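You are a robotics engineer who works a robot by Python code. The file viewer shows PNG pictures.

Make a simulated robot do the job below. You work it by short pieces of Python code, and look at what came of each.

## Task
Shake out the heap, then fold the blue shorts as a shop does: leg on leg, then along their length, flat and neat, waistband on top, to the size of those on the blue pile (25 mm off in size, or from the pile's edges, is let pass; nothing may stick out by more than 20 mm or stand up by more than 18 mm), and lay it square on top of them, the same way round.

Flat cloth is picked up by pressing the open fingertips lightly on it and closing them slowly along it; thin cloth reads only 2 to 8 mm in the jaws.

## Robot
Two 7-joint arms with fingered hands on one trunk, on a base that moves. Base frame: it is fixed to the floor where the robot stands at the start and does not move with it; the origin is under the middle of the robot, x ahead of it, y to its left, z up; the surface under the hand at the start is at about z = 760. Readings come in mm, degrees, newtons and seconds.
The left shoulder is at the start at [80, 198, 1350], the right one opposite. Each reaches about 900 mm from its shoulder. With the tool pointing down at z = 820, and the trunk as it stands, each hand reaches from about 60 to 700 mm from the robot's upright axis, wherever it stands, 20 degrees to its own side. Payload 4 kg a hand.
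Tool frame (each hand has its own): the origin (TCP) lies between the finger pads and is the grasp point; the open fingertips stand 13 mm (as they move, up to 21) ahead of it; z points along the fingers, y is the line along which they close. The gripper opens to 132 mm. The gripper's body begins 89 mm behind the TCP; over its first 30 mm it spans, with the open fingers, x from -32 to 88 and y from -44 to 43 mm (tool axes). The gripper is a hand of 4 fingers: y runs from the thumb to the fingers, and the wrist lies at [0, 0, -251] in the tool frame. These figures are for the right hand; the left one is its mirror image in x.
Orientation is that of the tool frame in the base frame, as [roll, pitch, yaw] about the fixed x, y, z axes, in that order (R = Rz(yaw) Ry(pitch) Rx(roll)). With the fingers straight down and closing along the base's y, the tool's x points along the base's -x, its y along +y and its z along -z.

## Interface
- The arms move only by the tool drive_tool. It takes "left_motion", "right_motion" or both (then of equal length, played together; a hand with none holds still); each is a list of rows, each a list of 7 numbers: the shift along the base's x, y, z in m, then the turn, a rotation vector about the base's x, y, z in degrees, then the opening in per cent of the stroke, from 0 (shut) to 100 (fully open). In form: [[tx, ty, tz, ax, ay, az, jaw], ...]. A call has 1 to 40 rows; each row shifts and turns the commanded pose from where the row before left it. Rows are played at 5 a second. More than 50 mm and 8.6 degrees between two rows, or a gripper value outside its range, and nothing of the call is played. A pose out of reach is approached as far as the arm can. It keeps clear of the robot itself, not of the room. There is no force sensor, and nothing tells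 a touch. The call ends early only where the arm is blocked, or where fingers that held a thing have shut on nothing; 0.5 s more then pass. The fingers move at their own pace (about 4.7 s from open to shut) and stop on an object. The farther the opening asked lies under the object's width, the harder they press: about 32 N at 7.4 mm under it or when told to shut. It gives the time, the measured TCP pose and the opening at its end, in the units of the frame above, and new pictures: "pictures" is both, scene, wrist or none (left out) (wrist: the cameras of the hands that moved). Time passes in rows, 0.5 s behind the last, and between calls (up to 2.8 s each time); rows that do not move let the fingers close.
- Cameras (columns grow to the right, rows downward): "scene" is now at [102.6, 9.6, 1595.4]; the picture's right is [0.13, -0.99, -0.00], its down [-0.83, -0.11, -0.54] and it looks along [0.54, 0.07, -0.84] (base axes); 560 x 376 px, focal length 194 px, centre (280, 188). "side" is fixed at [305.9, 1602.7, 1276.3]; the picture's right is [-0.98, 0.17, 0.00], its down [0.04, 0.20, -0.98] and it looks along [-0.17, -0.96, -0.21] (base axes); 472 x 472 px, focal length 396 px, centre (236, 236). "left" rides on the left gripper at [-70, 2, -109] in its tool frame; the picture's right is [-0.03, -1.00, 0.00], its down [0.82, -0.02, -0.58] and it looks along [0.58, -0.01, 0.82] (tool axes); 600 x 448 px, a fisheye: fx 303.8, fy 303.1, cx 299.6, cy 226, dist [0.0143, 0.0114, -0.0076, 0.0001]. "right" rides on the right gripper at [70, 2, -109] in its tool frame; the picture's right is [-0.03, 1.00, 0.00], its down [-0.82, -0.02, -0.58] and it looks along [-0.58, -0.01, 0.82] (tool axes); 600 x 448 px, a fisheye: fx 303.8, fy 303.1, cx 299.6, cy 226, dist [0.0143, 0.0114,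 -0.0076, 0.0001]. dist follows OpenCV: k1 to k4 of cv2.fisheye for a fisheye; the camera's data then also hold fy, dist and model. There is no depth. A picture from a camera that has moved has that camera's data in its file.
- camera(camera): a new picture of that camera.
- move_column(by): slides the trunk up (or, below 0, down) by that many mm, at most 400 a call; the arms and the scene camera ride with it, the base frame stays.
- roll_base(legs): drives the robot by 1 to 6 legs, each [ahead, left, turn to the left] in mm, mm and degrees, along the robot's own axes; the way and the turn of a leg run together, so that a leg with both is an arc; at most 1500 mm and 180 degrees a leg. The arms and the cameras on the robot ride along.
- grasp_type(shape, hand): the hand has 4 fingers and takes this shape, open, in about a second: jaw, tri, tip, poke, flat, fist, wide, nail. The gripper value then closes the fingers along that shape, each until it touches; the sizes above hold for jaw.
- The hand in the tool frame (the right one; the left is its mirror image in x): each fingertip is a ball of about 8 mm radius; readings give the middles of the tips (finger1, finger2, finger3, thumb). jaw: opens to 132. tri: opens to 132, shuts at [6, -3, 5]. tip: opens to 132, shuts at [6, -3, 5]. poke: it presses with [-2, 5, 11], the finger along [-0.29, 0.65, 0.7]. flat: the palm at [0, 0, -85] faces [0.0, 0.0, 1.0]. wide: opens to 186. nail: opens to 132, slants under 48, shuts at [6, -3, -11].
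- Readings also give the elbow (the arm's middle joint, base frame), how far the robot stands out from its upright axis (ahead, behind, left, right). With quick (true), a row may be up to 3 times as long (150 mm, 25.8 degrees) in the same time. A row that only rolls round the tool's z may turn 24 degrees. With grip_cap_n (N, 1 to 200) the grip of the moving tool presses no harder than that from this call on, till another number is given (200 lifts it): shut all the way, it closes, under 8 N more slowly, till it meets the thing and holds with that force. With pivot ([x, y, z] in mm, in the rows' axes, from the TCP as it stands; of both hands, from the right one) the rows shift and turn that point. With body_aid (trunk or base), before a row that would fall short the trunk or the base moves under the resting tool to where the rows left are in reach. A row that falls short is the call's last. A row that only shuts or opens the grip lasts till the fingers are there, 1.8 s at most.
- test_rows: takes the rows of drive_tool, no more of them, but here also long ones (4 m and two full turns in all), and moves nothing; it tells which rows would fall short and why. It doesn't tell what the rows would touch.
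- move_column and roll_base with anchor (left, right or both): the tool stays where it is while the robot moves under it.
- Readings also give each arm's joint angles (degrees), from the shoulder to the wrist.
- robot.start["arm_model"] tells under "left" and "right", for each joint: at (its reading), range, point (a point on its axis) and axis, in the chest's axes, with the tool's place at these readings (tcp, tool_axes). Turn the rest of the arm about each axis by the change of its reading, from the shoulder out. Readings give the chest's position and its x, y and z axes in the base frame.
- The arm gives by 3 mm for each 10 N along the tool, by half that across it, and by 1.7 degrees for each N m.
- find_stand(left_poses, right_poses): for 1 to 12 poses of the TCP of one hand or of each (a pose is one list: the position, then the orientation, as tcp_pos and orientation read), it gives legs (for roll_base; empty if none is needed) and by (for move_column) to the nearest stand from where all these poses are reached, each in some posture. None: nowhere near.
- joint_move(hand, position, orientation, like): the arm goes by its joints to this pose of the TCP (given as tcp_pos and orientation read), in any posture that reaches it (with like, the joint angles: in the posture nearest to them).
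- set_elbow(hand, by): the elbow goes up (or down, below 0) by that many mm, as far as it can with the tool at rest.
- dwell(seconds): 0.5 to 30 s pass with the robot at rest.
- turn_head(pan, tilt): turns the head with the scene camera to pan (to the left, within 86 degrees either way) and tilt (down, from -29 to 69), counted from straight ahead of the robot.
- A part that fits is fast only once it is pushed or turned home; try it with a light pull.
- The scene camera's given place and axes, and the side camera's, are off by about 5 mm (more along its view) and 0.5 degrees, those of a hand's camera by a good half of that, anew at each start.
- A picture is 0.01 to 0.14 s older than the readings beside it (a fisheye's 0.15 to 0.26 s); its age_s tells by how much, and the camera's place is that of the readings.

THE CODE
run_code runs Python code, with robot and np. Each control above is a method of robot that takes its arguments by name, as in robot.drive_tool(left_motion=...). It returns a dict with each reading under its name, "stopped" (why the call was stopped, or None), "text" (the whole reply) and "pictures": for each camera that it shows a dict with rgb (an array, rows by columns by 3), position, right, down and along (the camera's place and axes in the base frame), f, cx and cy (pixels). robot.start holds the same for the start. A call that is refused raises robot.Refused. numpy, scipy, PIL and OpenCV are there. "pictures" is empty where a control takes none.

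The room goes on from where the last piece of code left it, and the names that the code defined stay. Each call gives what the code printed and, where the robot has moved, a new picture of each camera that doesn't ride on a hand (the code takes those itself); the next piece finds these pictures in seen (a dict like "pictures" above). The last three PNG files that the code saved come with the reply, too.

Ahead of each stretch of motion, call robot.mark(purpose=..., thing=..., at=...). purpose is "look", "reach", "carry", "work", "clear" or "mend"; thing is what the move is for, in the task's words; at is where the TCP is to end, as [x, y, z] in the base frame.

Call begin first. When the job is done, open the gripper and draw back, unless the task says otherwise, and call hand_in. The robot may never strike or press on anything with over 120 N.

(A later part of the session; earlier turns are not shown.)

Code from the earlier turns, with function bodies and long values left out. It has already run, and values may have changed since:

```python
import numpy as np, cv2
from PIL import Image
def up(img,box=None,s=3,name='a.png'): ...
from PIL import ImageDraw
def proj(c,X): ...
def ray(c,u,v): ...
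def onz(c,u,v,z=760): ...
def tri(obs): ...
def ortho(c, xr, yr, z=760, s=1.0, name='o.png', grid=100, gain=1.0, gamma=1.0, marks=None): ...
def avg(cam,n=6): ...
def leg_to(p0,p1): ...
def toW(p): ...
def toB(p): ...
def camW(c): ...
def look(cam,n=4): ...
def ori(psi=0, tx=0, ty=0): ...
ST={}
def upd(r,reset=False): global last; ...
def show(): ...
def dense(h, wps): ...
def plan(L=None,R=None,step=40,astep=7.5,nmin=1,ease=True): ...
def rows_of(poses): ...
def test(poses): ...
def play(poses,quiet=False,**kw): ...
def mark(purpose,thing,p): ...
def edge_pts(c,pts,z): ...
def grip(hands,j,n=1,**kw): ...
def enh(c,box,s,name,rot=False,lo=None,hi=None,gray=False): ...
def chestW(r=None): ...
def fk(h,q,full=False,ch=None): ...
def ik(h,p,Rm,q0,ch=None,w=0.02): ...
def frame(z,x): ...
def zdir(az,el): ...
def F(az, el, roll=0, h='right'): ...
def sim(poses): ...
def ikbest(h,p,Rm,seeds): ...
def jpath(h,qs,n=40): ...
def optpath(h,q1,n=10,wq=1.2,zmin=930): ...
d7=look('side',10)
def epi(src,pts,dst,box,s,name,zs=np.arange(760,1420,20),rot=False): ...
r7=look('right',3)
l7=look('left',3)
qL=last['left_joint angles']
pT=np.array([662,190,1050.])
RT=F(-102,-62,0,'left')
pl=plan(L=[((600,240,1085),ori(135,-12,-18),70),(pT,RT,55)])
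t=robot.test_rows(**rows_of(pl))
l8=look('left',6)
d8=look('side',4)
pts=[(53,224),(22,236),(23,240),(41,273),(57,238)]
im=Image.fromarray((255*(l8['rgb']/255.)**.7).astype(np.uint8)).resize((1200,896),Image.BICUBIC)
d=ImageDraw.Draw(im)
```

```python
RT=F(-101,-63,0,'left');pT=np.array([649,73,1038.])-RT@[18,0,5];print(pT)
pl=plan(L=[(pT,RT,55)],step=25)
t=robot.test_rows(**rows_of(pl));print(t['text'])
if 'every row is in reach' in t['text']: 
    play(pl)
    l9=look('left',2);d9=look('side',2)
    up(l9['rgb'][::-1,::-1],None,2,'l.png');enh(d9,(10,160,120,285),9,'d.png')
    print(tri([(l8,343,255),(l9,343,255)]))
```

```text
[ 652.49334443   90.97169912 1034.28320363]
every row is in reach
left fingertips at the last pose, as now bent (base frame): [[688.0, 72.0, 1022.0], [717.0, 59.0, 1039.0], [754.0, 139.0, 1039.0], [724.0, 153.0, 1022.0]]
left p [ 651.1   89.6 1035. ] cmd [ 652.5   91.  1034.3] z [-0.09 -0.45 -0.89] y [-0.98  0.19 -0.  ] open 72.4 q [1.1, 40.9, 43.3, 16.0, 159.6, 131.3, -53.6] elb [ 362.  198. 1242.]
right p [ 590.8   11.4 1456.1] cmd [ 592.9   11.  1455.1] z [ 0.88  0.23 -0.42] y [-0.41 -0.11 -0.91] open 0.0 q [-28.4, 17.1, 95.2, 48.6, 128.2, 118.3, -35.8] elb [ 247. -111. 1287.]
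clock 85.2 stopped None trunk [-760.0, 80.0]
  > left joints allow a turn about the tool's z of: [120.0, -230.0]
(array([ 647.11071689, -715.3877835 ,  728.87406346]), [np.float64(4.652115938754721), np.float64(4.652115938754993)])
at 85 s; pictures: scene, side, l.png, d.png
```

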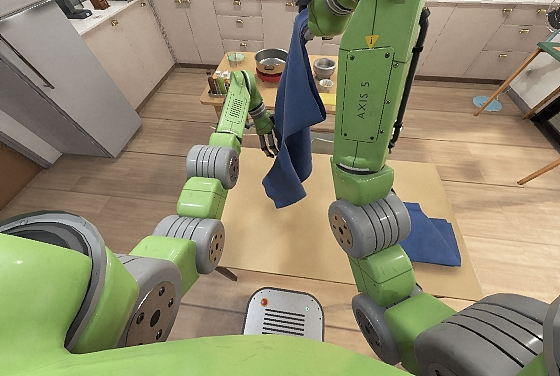

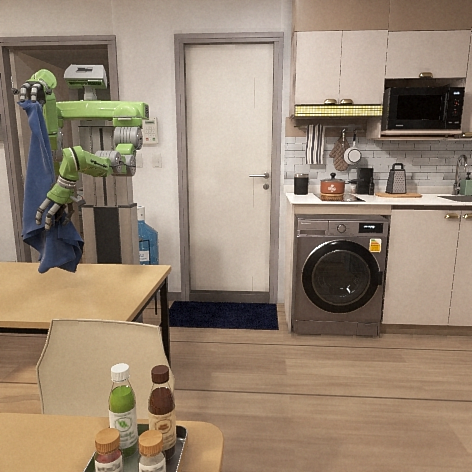

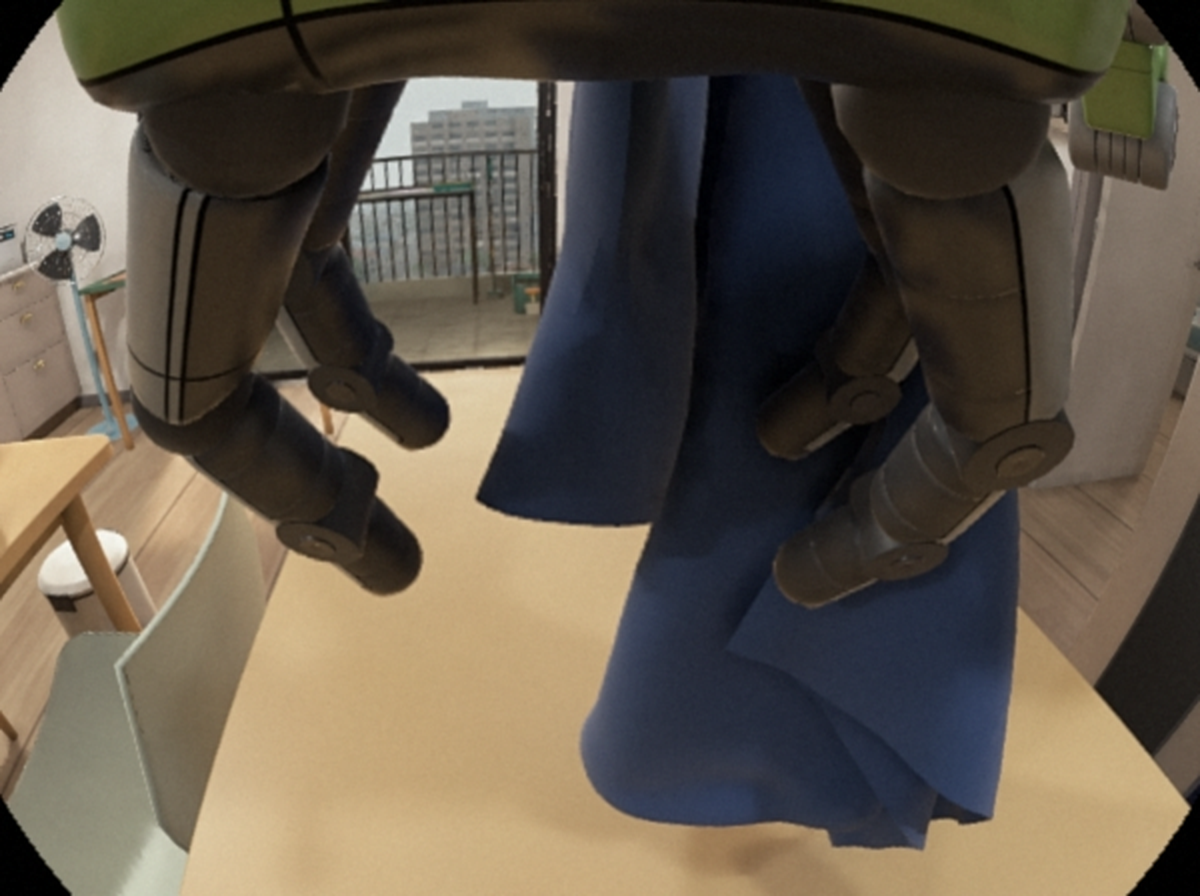

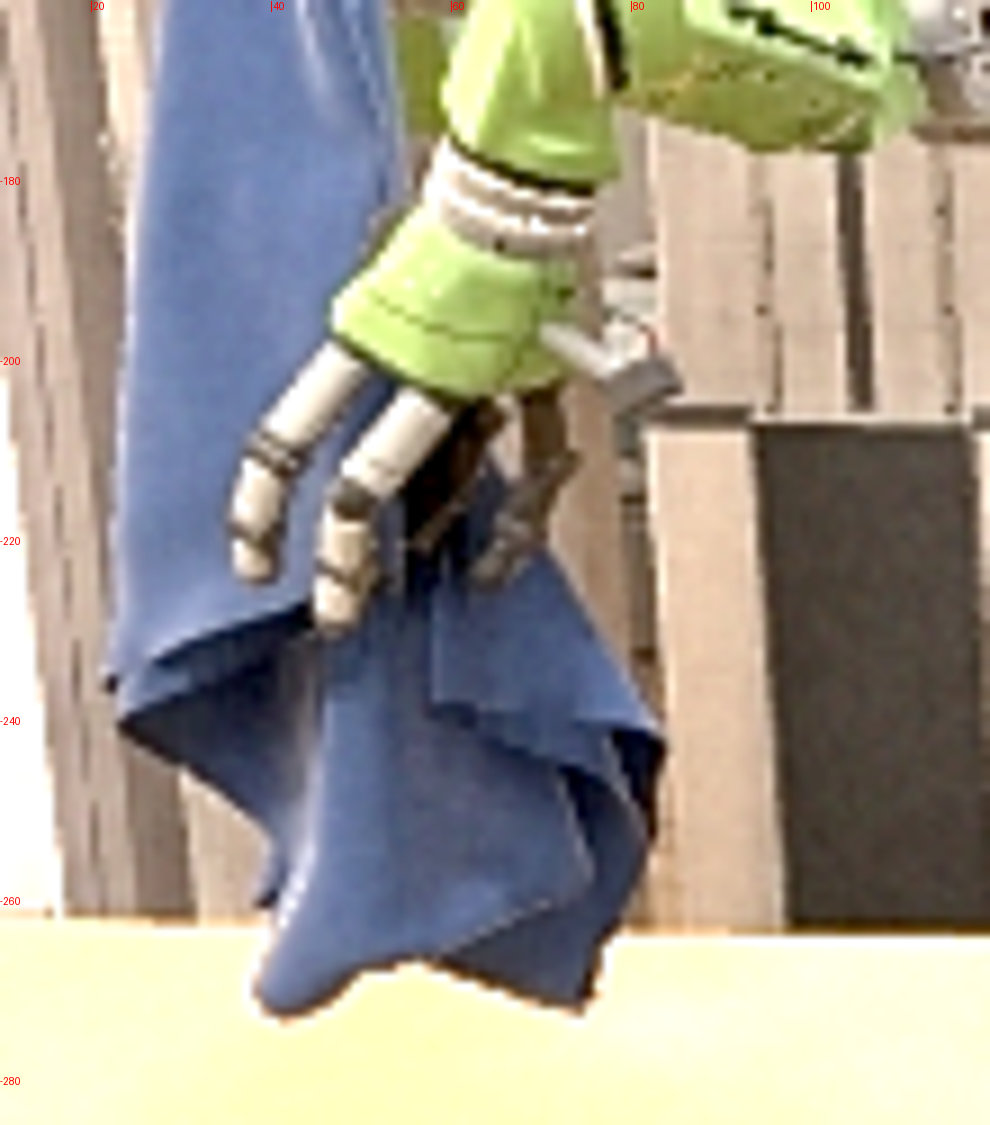

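```python
print(tri([(l8,344,255),(l9,361,199.5)]),tri([(l8,294,243),(l9,275,186.5)]),tri([(l8,316,249),(l9,312,186.5)]))
print('pleat',tri([(l8,269,193),(l9,236,122)]))
for x in (-18,18): print(ST['left']['p']+ST['left']['R']@[x,0,5])
```

```text
(array([ 675.14956926,   97.88059077, 1035.66333473]), [np.float64(0.5369311640129246), np.float64(0.5369311640129814)]) (array([ 636.91844142,   88.09942714, 1019.16412848]), [np.float64(0.8360544923349282), np.float64(0.8360544923349433)]) (array([ 656.22013893,  103.96320459, 1032.02279926]), [np.float64(0.8140643009951796), np.float64(0.8140643009949502)])
pleat (array([613.19480142,  90.53106966, 972.41898103]), [np.float64(0.4973859073183697), np.float64(0.49738590731859533)])
[ 653.74156867  103.02687379 1022.32516222]
[ 647.63205746   71.59616337 1038.78068759]
at 85 s; pictures: none, as the robot has not moved
```

```python
RT=F(-118,-63,0,'left');pT=np.array([654,82,1049.])-RT@[18,0,5];print(pT)
pl=plan(L=[(pT,RT,45)],astep=6)
pl['left']+=[(pT,RT,0)]*2
t=robot.test_rows(**rows_of(pl));print(t['text'])
if 'every row is in reach' in t['text']: 
    play(pl)
    l9=look('left',2);d9=look('side',2)
    up(l9['rgb'][::-1,::-1],None,2,'l.png');enh(d9,(10,160,120,285),9,'d.png')
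```

```text
[ 662.5951182    98.16506628 1045.28320363]
every row is in reach
left fingertips at the last pose, as now bent (base frame): [[675.0, 94.0, 1033.0], [699.0, 73.0, 1050.0], [758.0, 139.0, 1050.0], [733.0, 161.0, 1033.0]]
left p [ 660.9   97.1 1046.4] cmd [ 662.6   98.2 1045.3] z [-0.22 -0.41 -0.89] y [-0.88  0.47 -0.  ] open 0.0 q [0.8, 65.1, 19.1, 8.1, 156.5, 131.8, -72.8] elb [ 404.  197. 1296.]
right p [ 590.7   11.2 1456.2] cmd [ 592.9   11.  1455.1] z [ 0.88  0.23 -0.42] y [-0.41 -0.11 -0.91] open 0.0 q [-28.4, 17.6, 95.3, 48.1, 128.1, 118.5, -35.9] elb [ 247. -111. 1287.]
clock 90.4 stopped None trunk [-760.0, 80.0]
  > left joints allow a turn about the tool's z of: [100.0, -250.0]
at 91 s; pictures: scene, side, l.png, d.png
```

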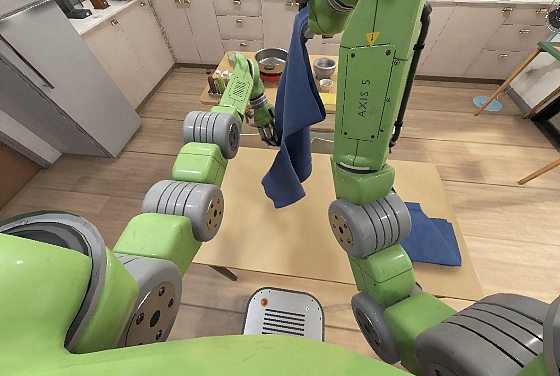

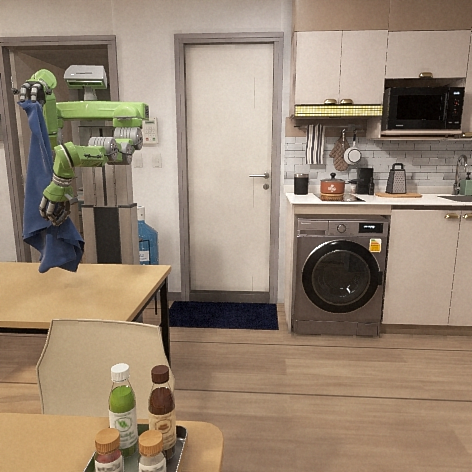

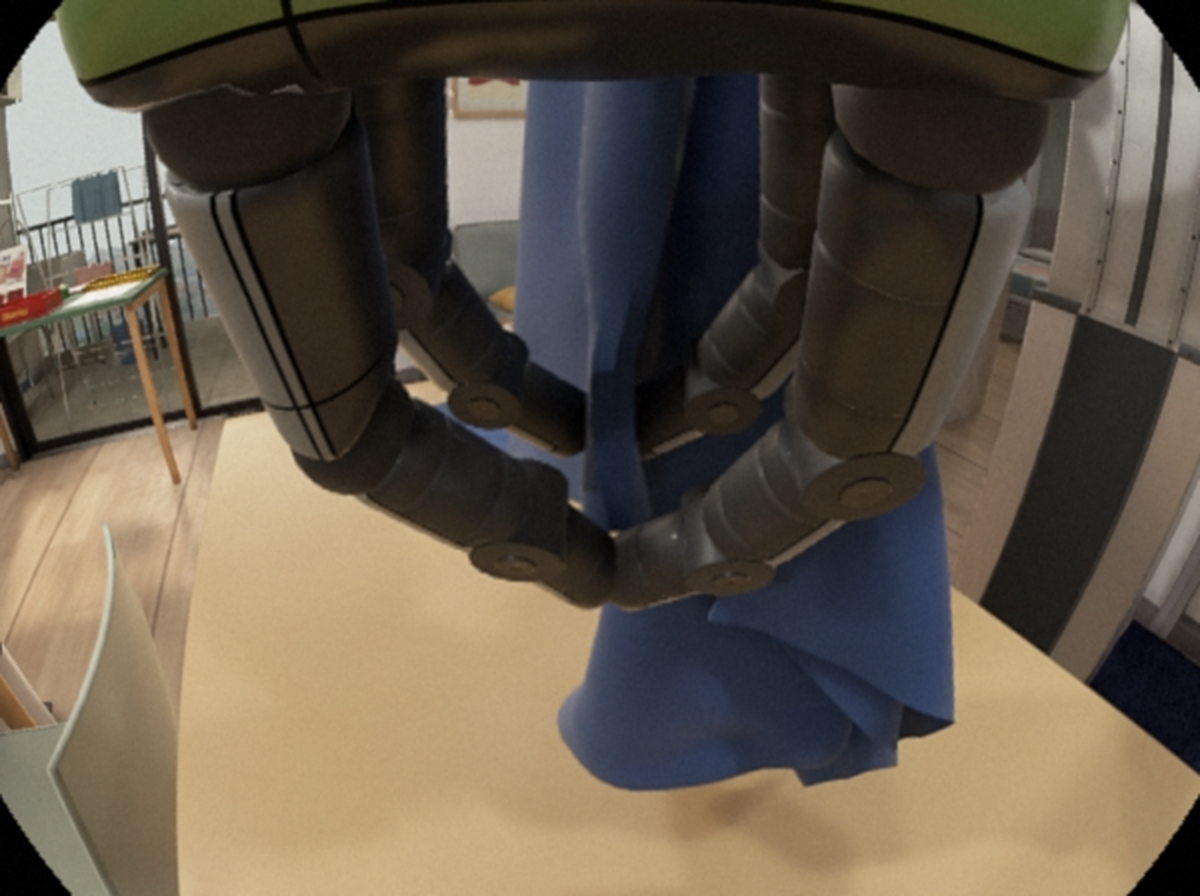

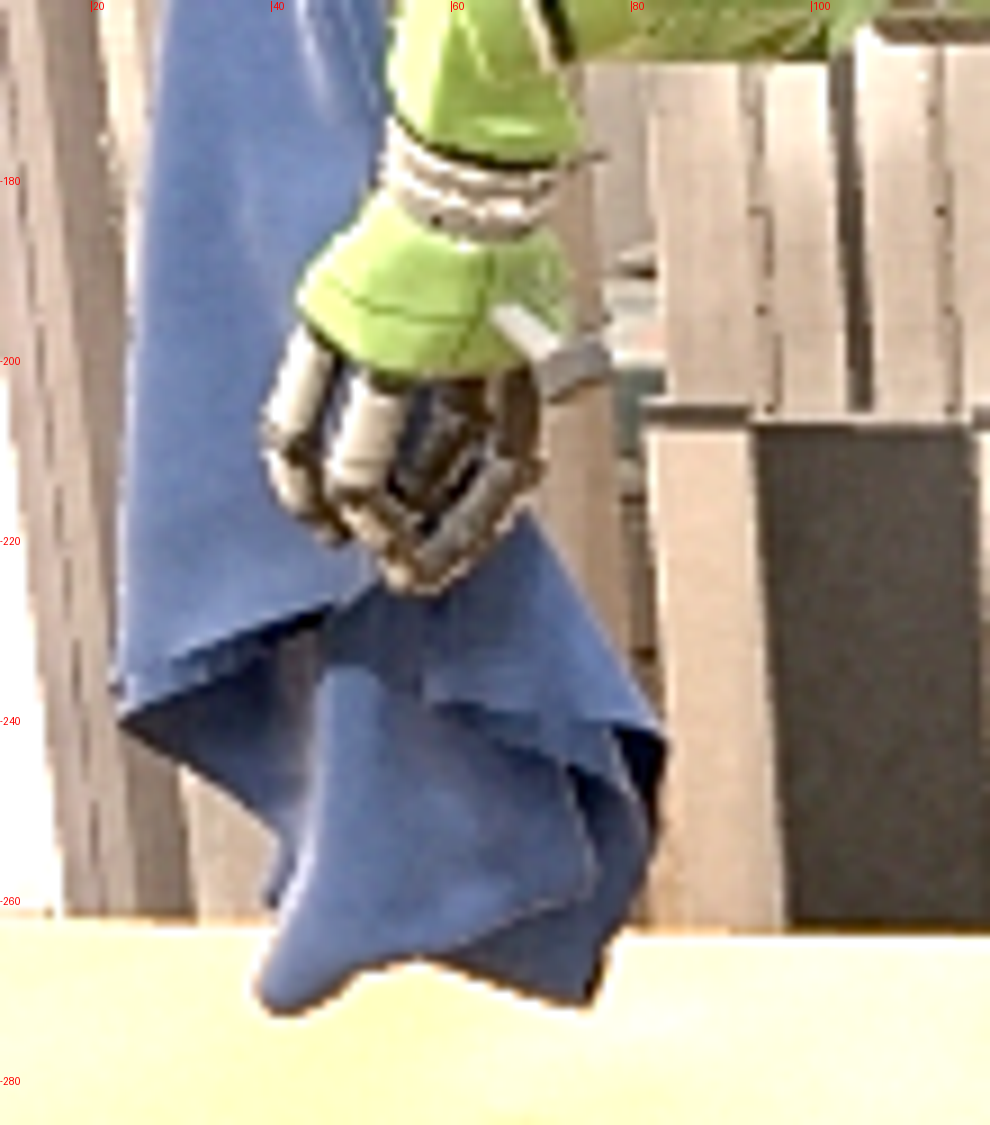

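```python
Lw=[((660,115,1170),F(-105,-63,0,'left'),0),((650,120,1290),F(-85,-60,0,'left'),0)]
Rw=[((585,-90,1330),F(15,-30,-75),0),((570,-130,1120),F(20,-40,-45),0)]
pl=plan(L=Lw,R=Rw,step=32);sim(pl);t=test(pl)
for p,az,el in (((610,70,1430),10,-40),((610,70,1430),-20,-40),((630,70,1400),10,-45),((630,70,1370),-40,-50)):
    print(p,az,el,*[np.round(k) for k in ikbest('left',p,F(az,el,0,'left'),[[-15,30,70,50,110,150,20]])])
```

```text
left 3 [  3.  61.  38.   3. 151. 142. -69.] 0.0 elbow [ 392.  207. 1327.]
left 7 [  4.  60.  49.   3. 146. 153. -64.] 0.0 elbow [ 377.  215. 1352.]
left 11 [  5.  61.  57.   3. 144. 160. -55.] 0.0 elbow [ 363.  220. 1375.]
left 12 [  6.  61.  57.   3. 143. 160. -54.] 0.0 elbow [ 362.  220. 1378.]
right 3 [-17.  -2.  93.  69. 138. 120. -30.] 0.0 elbow [ 237. -154. 1218.]
right 7 [ -8. -17.  82.  85. 149. 116. -18.] 0.0 elbow [ 198. -184. 1150.]
right 11 [ -2. -25.  69.  93. 161. 105.  -3.] 0.0 elbow [ 151. -198. 1100.]
right 12 [ -1. -26.  67.  93. 162. 104.  -1.] 0.0 elbow [ 145. -199. 1095.]
13 rows: every row is in reach
left fingertips at the last pose, as now bent (base frame): [[677.0, 106.0, 1276.0], [707.0, 99.0, 1295.0], [710.0, 116.0, 1295.0], [677.0, 114.0, 1277.0]]
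right fingertips at the last pose, as now bent (base frame): [[924.0, -32.0, 1104.0], [897.0, -19.0, 1124.0], [905.0, -12.0, 1131.0], [932.0, -26.0, 1111.0]]
(610, 70, 1430) 10 -40 [-25.  37.  76.  49.  87. 152.  38.] 0.0
(610, 70, 1430) -20 -40 [ -9.  35.  76.  55. 120. 157.  19.] 0.0
(630, 70, 1400) 10 -45 [-22.  39.  72.  46.  90. 153.  39.] 0.0
(630, 70, 1370) -40 -50 [ -2.  39.  70.  44. 135. 160.   2.] 0.0
at 91 s; pictures: scene, side
```

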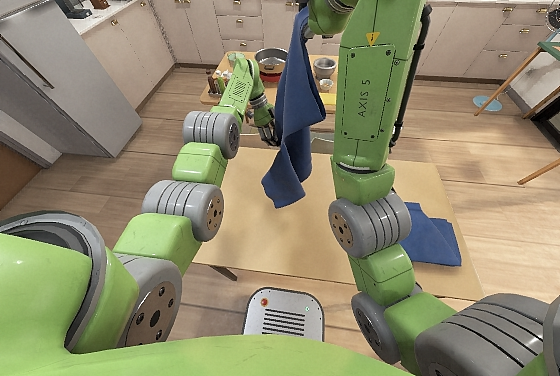

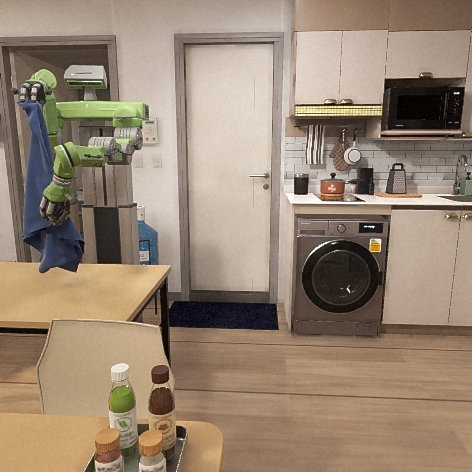

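```python
mark('work','shake out the heap',(650,120,1290))
play(pl)
l9=look('left',2);d9=look('side',2)
up(l9['rgb'][::-1,::-1],None,2,'l.png');enh(d9,(0,100,140,310),5,'d.png')
```

```text
left p [ 647.1  118.6 1291.5] cmd [ 650.  120. 1290.] z [ 0.05 -0.5  -0.86] y [-1.   -0.09 -0.  ] open 0.0 q [5.6, 59.4, 57.6, 6.7, 139.4, 165.2, -57.1] elb [ 358.  220. 1371.]
right p [ 568.  -131.  1121.3] cmd [ 570. -130. 1120.] z [ 0.72  0.26 -0.64] y [-0.66  0.51 -0.55] open 0.0 q [-1.3, -26.8, 67.9, 93.4, 162.0, 103.7, -1.2] elb [ 139. -199. 1095.]
clock 94.0 stopped None trunk [-760.0, 80.0]
  > left joints allow a turn about the tool's z of: [120.0, -220.0]
  > right joints allow a turn about the tool's z of: [170.0, -170.0]
at 95 s; pictures: scene, side, l.png, d.png
```

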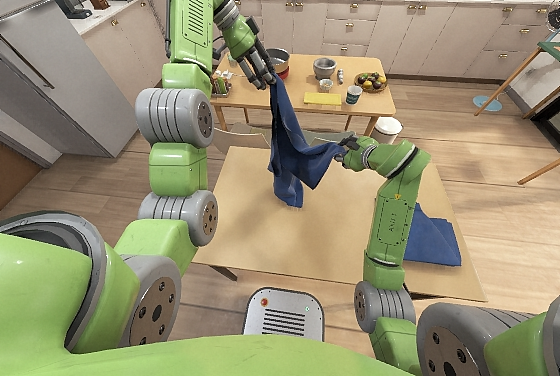

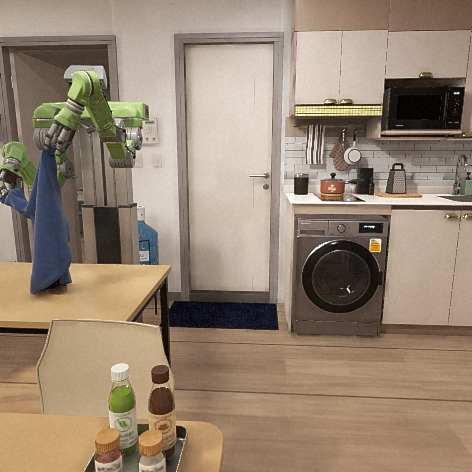

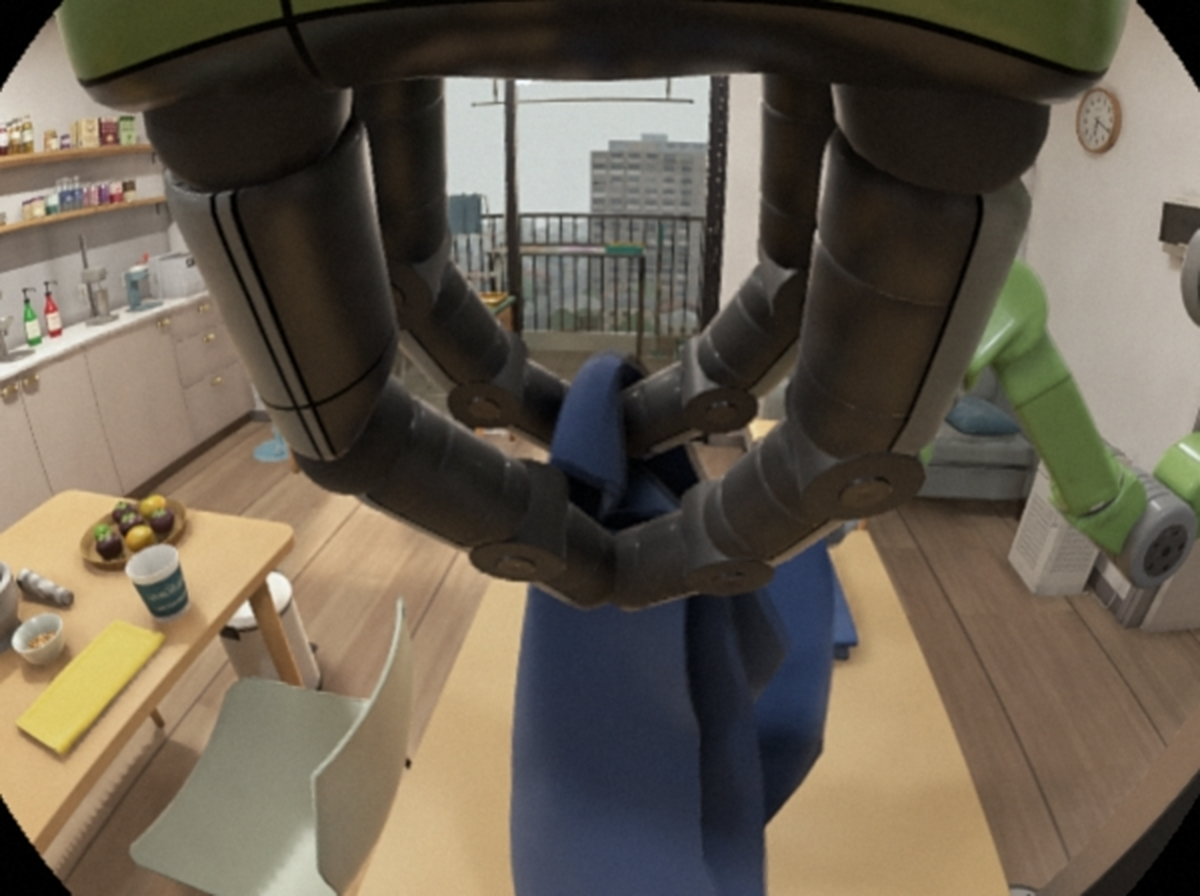

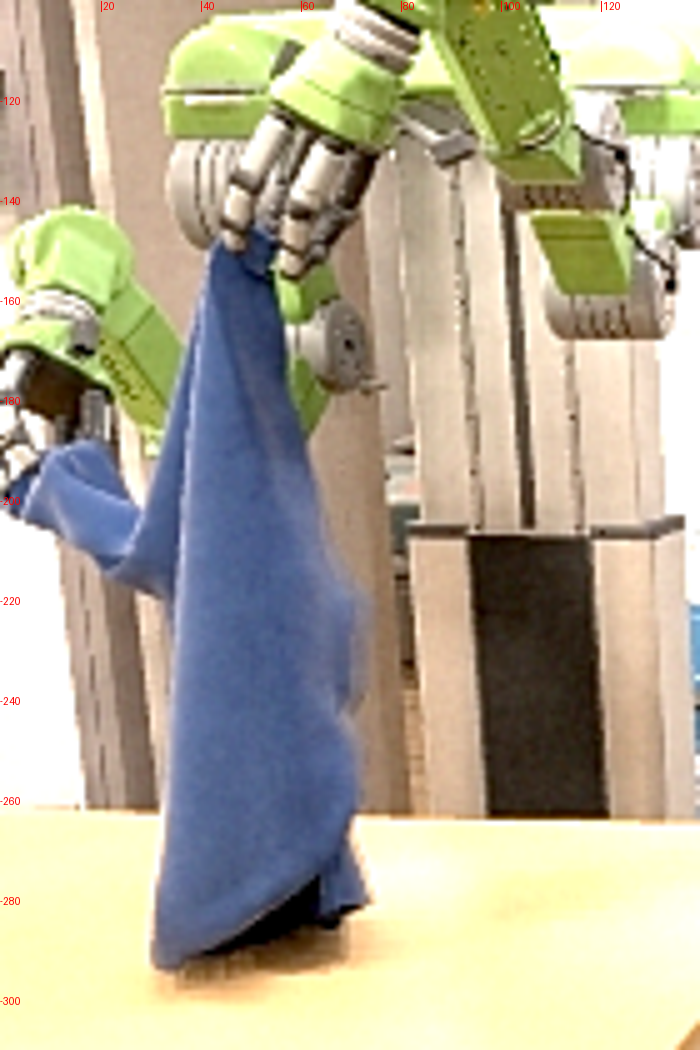

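```python
grip(['right'],55,1,quiet=True)
Lw=[((645,100,1370),F(-40,-50,0,'left'),0),((640,85,1430),F(10,-42,0,'left'),0)]
Rw=[((520,-130,1050),F(18,-28,-22),65),((485,-30,985),F(18,-15,0),72)]
pl=plan(L=Lw,R=Rw,step=25,astep=6);sim(pl)
t=robot.test_rows(**rows_of(pl));print(t['text'])
if 'every row is in reach' in t['text']: 
    mark('reach','other waistband corner of the shorts',(560,50,1060))
    play(pl)
    for i in range(10): robot.camera(camera='side')
    r10=look('right',2);d10=look('side',2);s10=look('scene',2)
    up(r10['rgb'][::-1,::-1],None,2,'r.png');enh(d10,(0,90,140,310),5,'d.png');enh(s10,(220,0,380,230),5,'s.png')
```

```text
left 3 [  5.  49.  63.  25. 143. 163. -31.] 0.0 elbow [ 353.  219. 1334.]
left 7 [  2.  44.  63.  45. 138. 162.  -5.] 0.0 elbow [ 351.  204. 1309.]
left 11 [ -6.  41.  67.  52. 121. 159.  13.] 0.0 elbow [ 342.  168. 1304.]
left 15 [-16.  43.  67.  52.  99. 155.  30.] 0.0 elbow [ 332.  119. 1315.]
left 17 [-20.  45.  66.  50.  90. 153.  36.] 0.0 elbow [ 330.  101. 1322.]
right 3 [ -0.  -4.  13. 131. 163. 105.  10.] 0.1 elbow [ 132. -200. 1021.]
right 4 [ -1.   7. -12. 145. 163. 103.  14.] 3.8 elbow [ 121. -199. 1011.]
right 5 [ -3.   4. -12. 146. 163.  99.  19.] 9.7 elbow [ 104. -199. 1009.]
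right 6 [ -4.   0. -11. 146. 163.  94.  25.] 15.0 elbow [  86. -200. 1008.]
right 7 [ -6.  -3. -10. 146. 163.  88.  31.] 19.5 elbow [  67. -201. 1009.]
right 8 [ -8.  -6. -10. 146. 163.  82.  38.] 22.1 elbow [  49. -204. 1010.]
right 9 [-11.  -8. -12. 146. 163.  75.  45.] 22.4 elbow [  33. -208. 1012.]
right 10 [-14. -11. -12. 145. 163.  68.  52.] 21.4 elbow [  20. -214. 1014.]
right 11 [-16. -13. -12. 143. 163.  61.  59.] 19.1 elbow [   8. -220. 1017.]
right 12 [-18. -15. -12. 141. 163.  55.  66.] 15.6 elbow [  -2. -226. 1019.]
right 13 [-20. -16. -12. 140. 163.  49.  72.] 11.1 elbow [  -9. -232. 1022.]
right 14 [-22. -17. -12. 138. 163.  43.  78.] 5.6 elbow [ -14. -236. 1024.]
right 15 [-23. -18. -13. 136. 162.  38.  85.] 0.0 elbow [ -17. -241. 1025.]
right 17 [-29. -17. -14. 133. 150.  33. 104.] 0.0 elbow [ -15. -251. 1026.]
right hand would fall short: row 6, 7, 8, 10, 12 (row 6: joint 5 at its end (1 is at the shoulder); short by 11.0 mm and 3.0 degrees; another posture of the arm reaches the last pose; with body_aid the robot looks for a place from which the rows are in reach)
left fingertips at the last pose, as now bent (base frame): [[729.0, 85.0, 1413.0], [731.0, 109.0, 1440.0], [715.0, 111.0, 1439.0], [721.0, 84.0, 1413.0]]
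right fingertips at the last pose, as now bent (base frame): [[753.0, -89.0, 968.0], [753.0, -80.0, 1003.0], [842.0, -74.0, 1003.0], [843.0, -82.0, 967.0]]
at 99 s; pictures: scene, side
```

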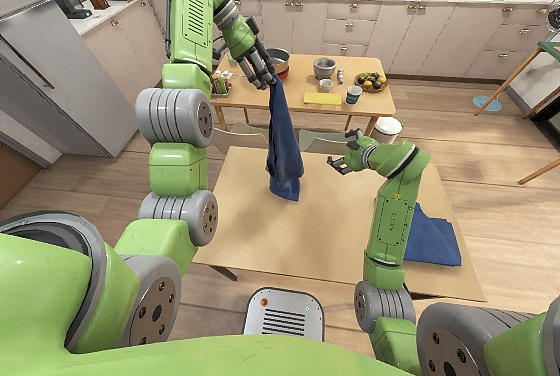

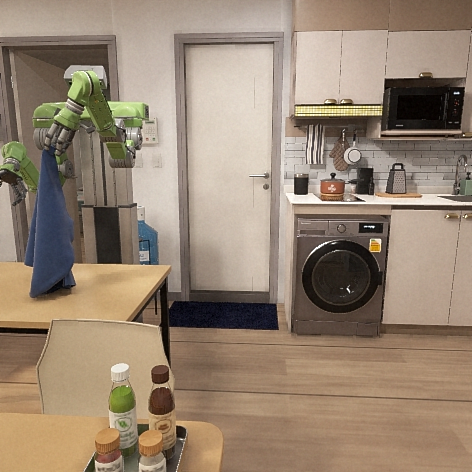

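```python
Rw=[((535,-70,1060),F(10,-35,-22),65),((490,0,985),F(12,-18,0),72)]
pl=plan(L=Lw,R=Rw,step=25,astep=6);sim({'right':pl['right']})
t=robot.test_rows(**rows_of(pl));print(t['text'])
if 'every row is in reach' in t['text']: 
    mark('reach','other waistband corner of the shorts',(560,50,1060))
    play(pl)
    for i in range(10): robot.camera(camera='side')
    r10=look('right',2);d10=look('side',2);s10=look('scene',2)
    up(r10['rgb'][::-1,::-1],None,2,'r.png');enh(d10,(0,90,140,310),5,'d.png');enh(s10,(220,0,380,230),5,'s.png')
```

```text
right 3 [ -9. -31.  62. 100. 158.  93.  21.] 0.0 elbow [ 109. -196. 1078.]
right 7 [-19. -34.  55. 104. 149.  84.  49.] 0.0 elbow [  80. -200. 1064.]
right 11 [-27. -36.  44. 108. 146.  66.  75.] 0.0 elbow [  43. -219. 1051.]
right 15 [-37. -35.  32. 109. 133.  50. 108.] 0.0 elbow [  23. -241. 1041.]
right 17 [-41. -33.  27. 108. 124.  47. 123.] 0.0 elbow [  23. -248. 1037.]
every row is in reach
left fingertips at the last pose, as now bent (base frame): [[729.0, 85.0, 1413.0], [731.0, 109.0, 1440.0], [715.0, 111.0, 1439.0], [721.0, 84.0, 1413.0]]
right fingertips at the last pose, as now bent (base frame): [[725.0, -72.0, 968.0], [726.0, -61.0, 1002.0], [815.0, -64.0, 1002.0], [815.0, -75.0, 967.0]]
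left p [ 637.6   83.2 1430.4] cmd [ 640.   85. 1430.] z [ 0.73  0.13 -0.67] y [ 0.18 -0.98  0.  ] open 0.0 q [-20.8, 43.3, 73.3, 41.5, 95.3, 147.7, 42.4] elb [ 314.  104. 1330.]
right p [488.5  -1.1 987. ] cmd [490.   0. 985.] z [ 0.93  0.19 -0.31] y [-0.21  0.98 -0.  ] open 94.1 q [-41.3, -34.8, 29.5, 107.4, 123.1, 48.2, 122.9] elb [  21. -249. 1036.]
clock 106.5 stopped None trunk [-758.0, 82.0]
  > left joints allow a turn about the tool's z of: [230.0, -140.0]
  > right joints allow a turn about the tool's z of: [50.0, -320.0]
at 108 s; pictures: scene, side, r.png, d.png, s.png
```

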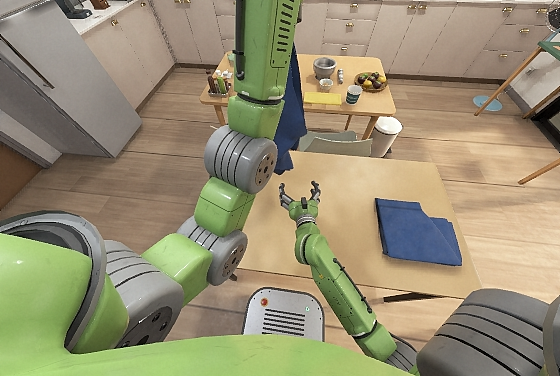

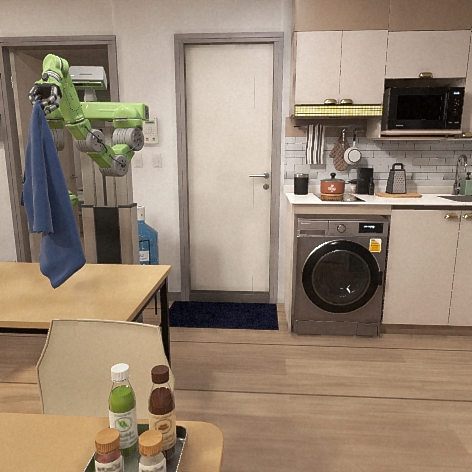

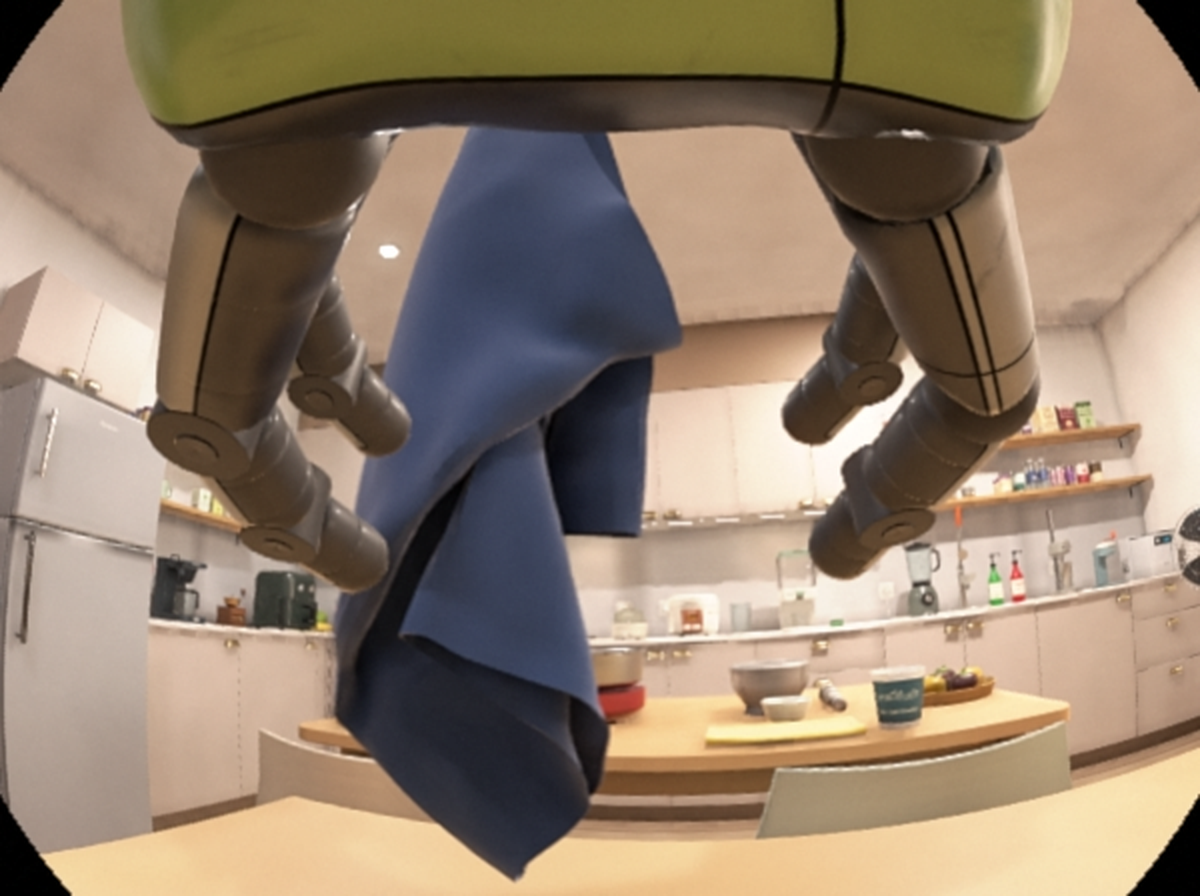

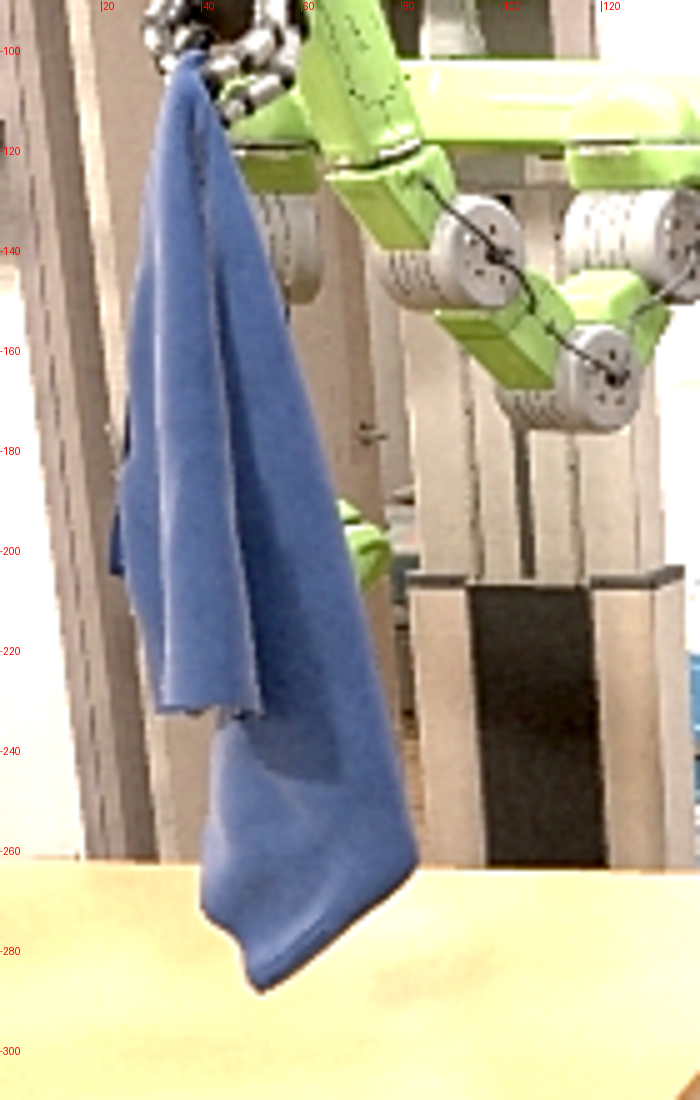

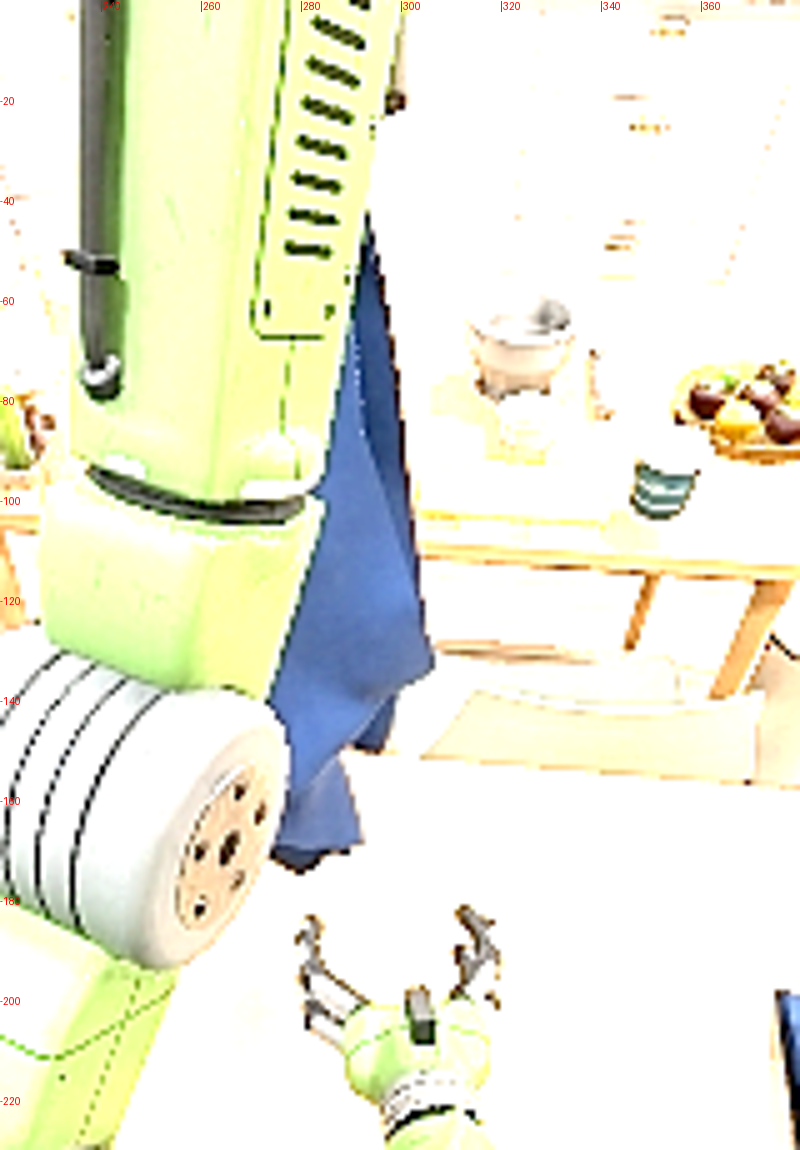

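```python
for i in range(6): robot.camera(camera='side')
r10=look('right',5);d10=look('side',4);s10=look('scene',4);l10=look('left',3)
enh(r10,(235,170,420,395),5.3,'r.png',rot=True);up(l10['rgb'][::-1,::-1],None,2,'l.png');enh(s10,(265,60,325,185),9,'s.png')
print(tri([(r10,259,276.5),(s10,306.5,132),(d10,22,205)]),tri([(r10,259,276.5),(d10,22,205)]))
print('lowest',tri([(r10,341,8),(d10,52,288)]))
```

```text
(array([ 663.57855809,  -12.21232655, 1099.48522727]), [np.float64(1.9433275371516372), np.float64(11.92230447051266), np.float64(12.553211920333068)]) (array([ 642.40502556,  -13.51048399, 1089.95844543]), [np.float64(1.179406391958601), np.float64(1.1794063919585072)])
lowest (array([701.95650242,  97.67116436, 798.32551001]), [np.float64(2.111016711499606), np.float64(2.1110167114995604)])
at 113 s; pictures: r.png, l.png, s.png
```

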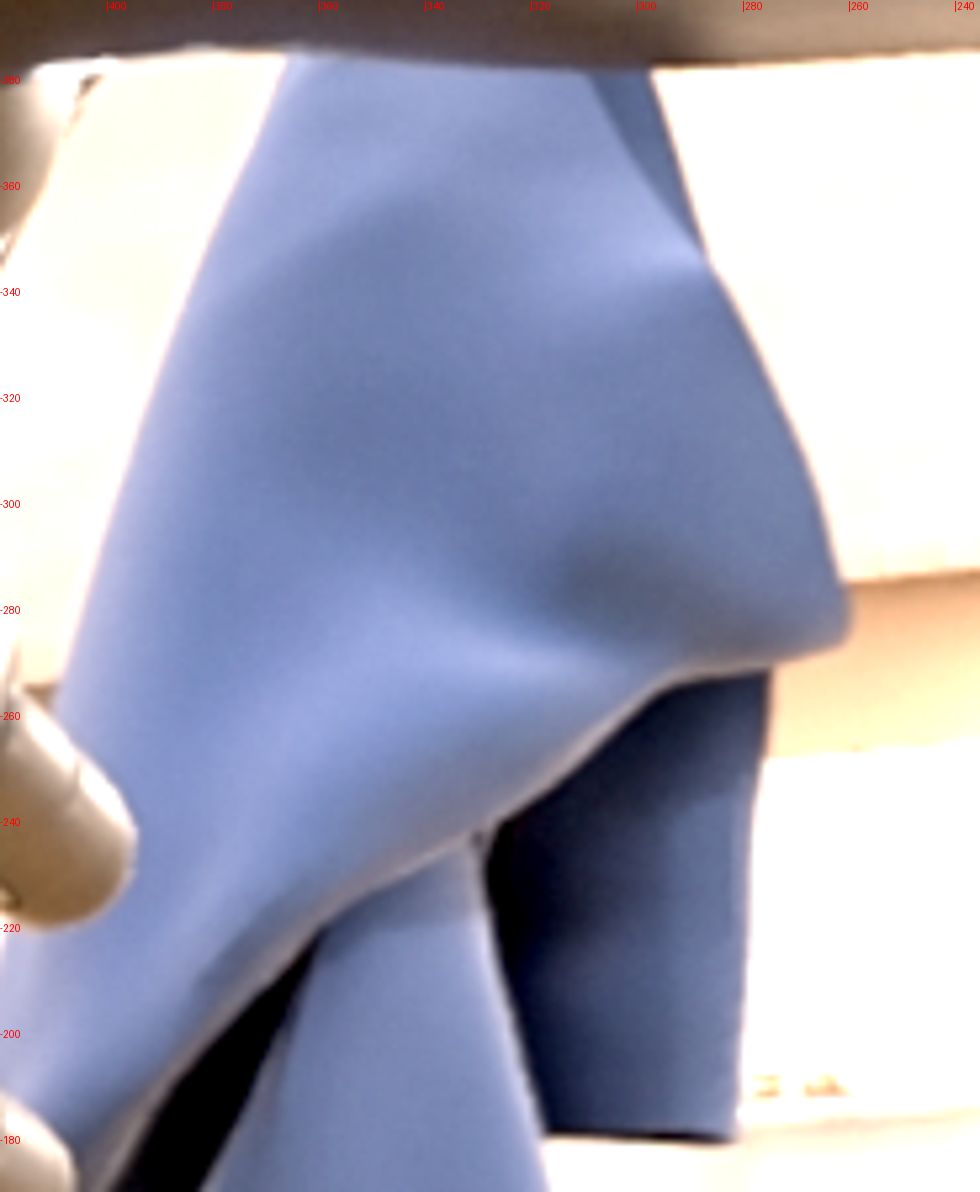

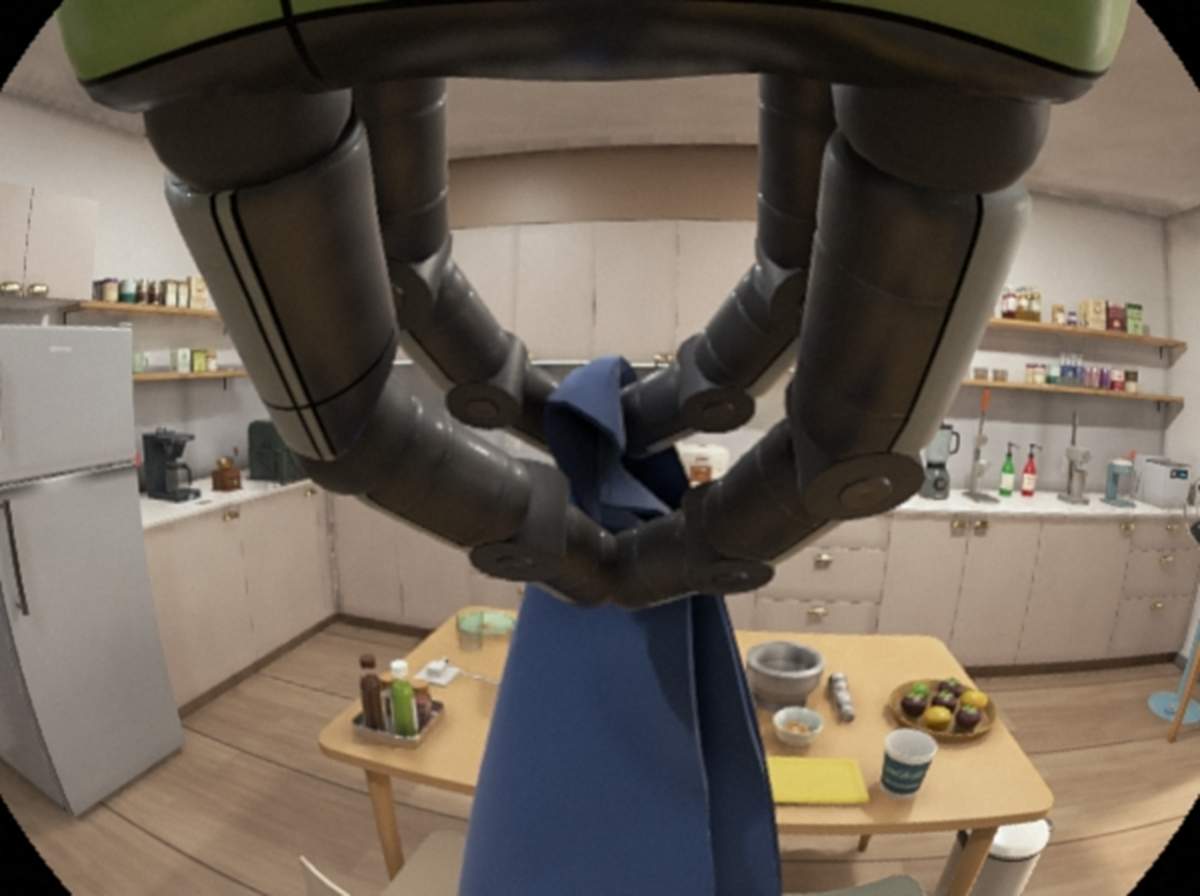

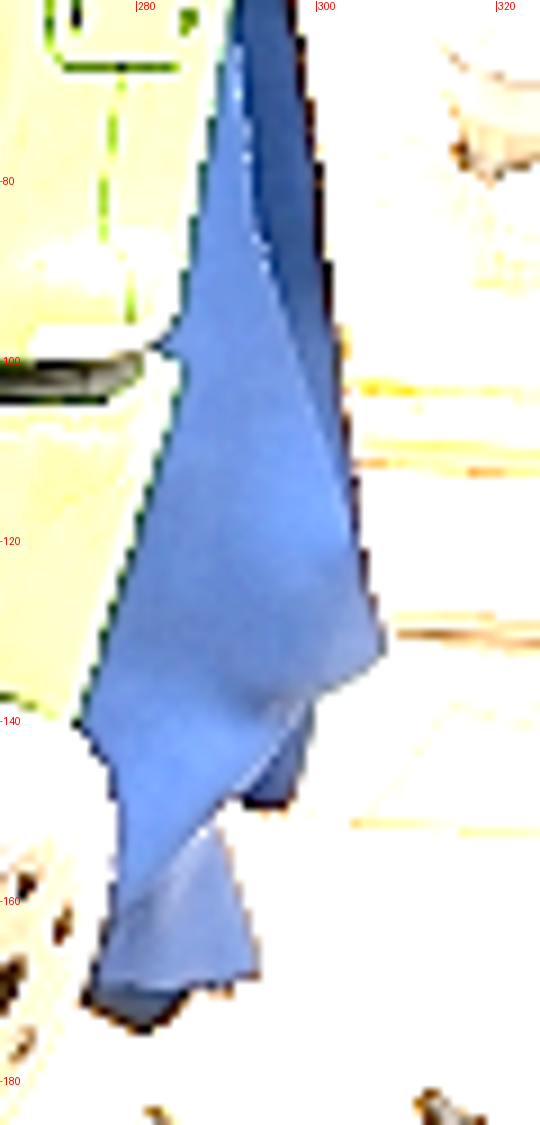

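```python
Lw=[((665,70,1395),F(-25,-46,55,'left'),0)]
Rw=[((480,10,1000),F(12,-18,0),72)]
pl=plan(L=Lw,R=Rw,step=25,astep=5.5);sim({'left':pl['left']})
pl={'left':pl['left']}
t=robot.test_rows(**rows_of(pl));print(t['text'])
if 'every row is in reach' in t['text']: 
    play(pl)
    for i in range(14): robot.camera(camera='side')
    r11=look('right',2);d11=look('side',2);s11=look('scene',2)
    up(r11['rgb'][::-1,::-1],None,2,'r.png');enh(d11,(0,90,140,310),5,'d.png');enh(s11,(220,0,380,230),5,'s.png')
```

```text
left 3 [-17.  40.  74.  45. 108. 143.  29.] 0.0 elbow [ 318.  119. 1315.]
left 7 [-13.  37.  75.  46. 120. 140.  13.] 0.0 elbow [ 320.  136. 1308.]
left 11 [-10.  38.  75.  43. 131. 139.  -5.] 0.0 elbow [ 324.  152. 1310.]
left 15 [ -7.  42.  74.  37. 139. 139. -25.] 0.0 elbow [ 329.  164. 1323.]
left 16 [ -6.  42.  73.  36. 140. 139. -27.] 0.0 elbow [ 330.  165. 1326.]
every row is in reach
left fingertips at the last pose, as now bent (base frame): [[730.0, 115.0, 1380.0], [762.0, 108.0, 1394.0], [761.0, 122.0, 1403.0], [728.0, 121.0, 1385.0]]
left p [ 662.9   68.8 1394.5] cmd [ 665.   70. 1395.] z [ 0.63 -0.3  -0.72] y [-0.78 -0.27 -0.57] open 0.0 q [-6.6, 40.5, 74.9, 35.9, 140.2, 138.6, -26.7] elb [ 325.  164. 1326.]
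right p [ 4.885e+02 -9.000e-01  9.869e+02] cmd [490.   0. 985.] z [ 0.93  0.19 -0.31] y [-0.21  0.98 -0.01] open 94.1 q [-41.3, -34.6, 29.0, 107.0, 122.8, 47.7, 123.7] elb [  20. -250. 1040.]
clock 119.2 stopped None trunk [-758.0, 82.0]
  > left joints allow a turn about the tool's z of: [150.0, -210.0]
at 121 s; pictures: scene, side, r.png, d.png, s.png
```

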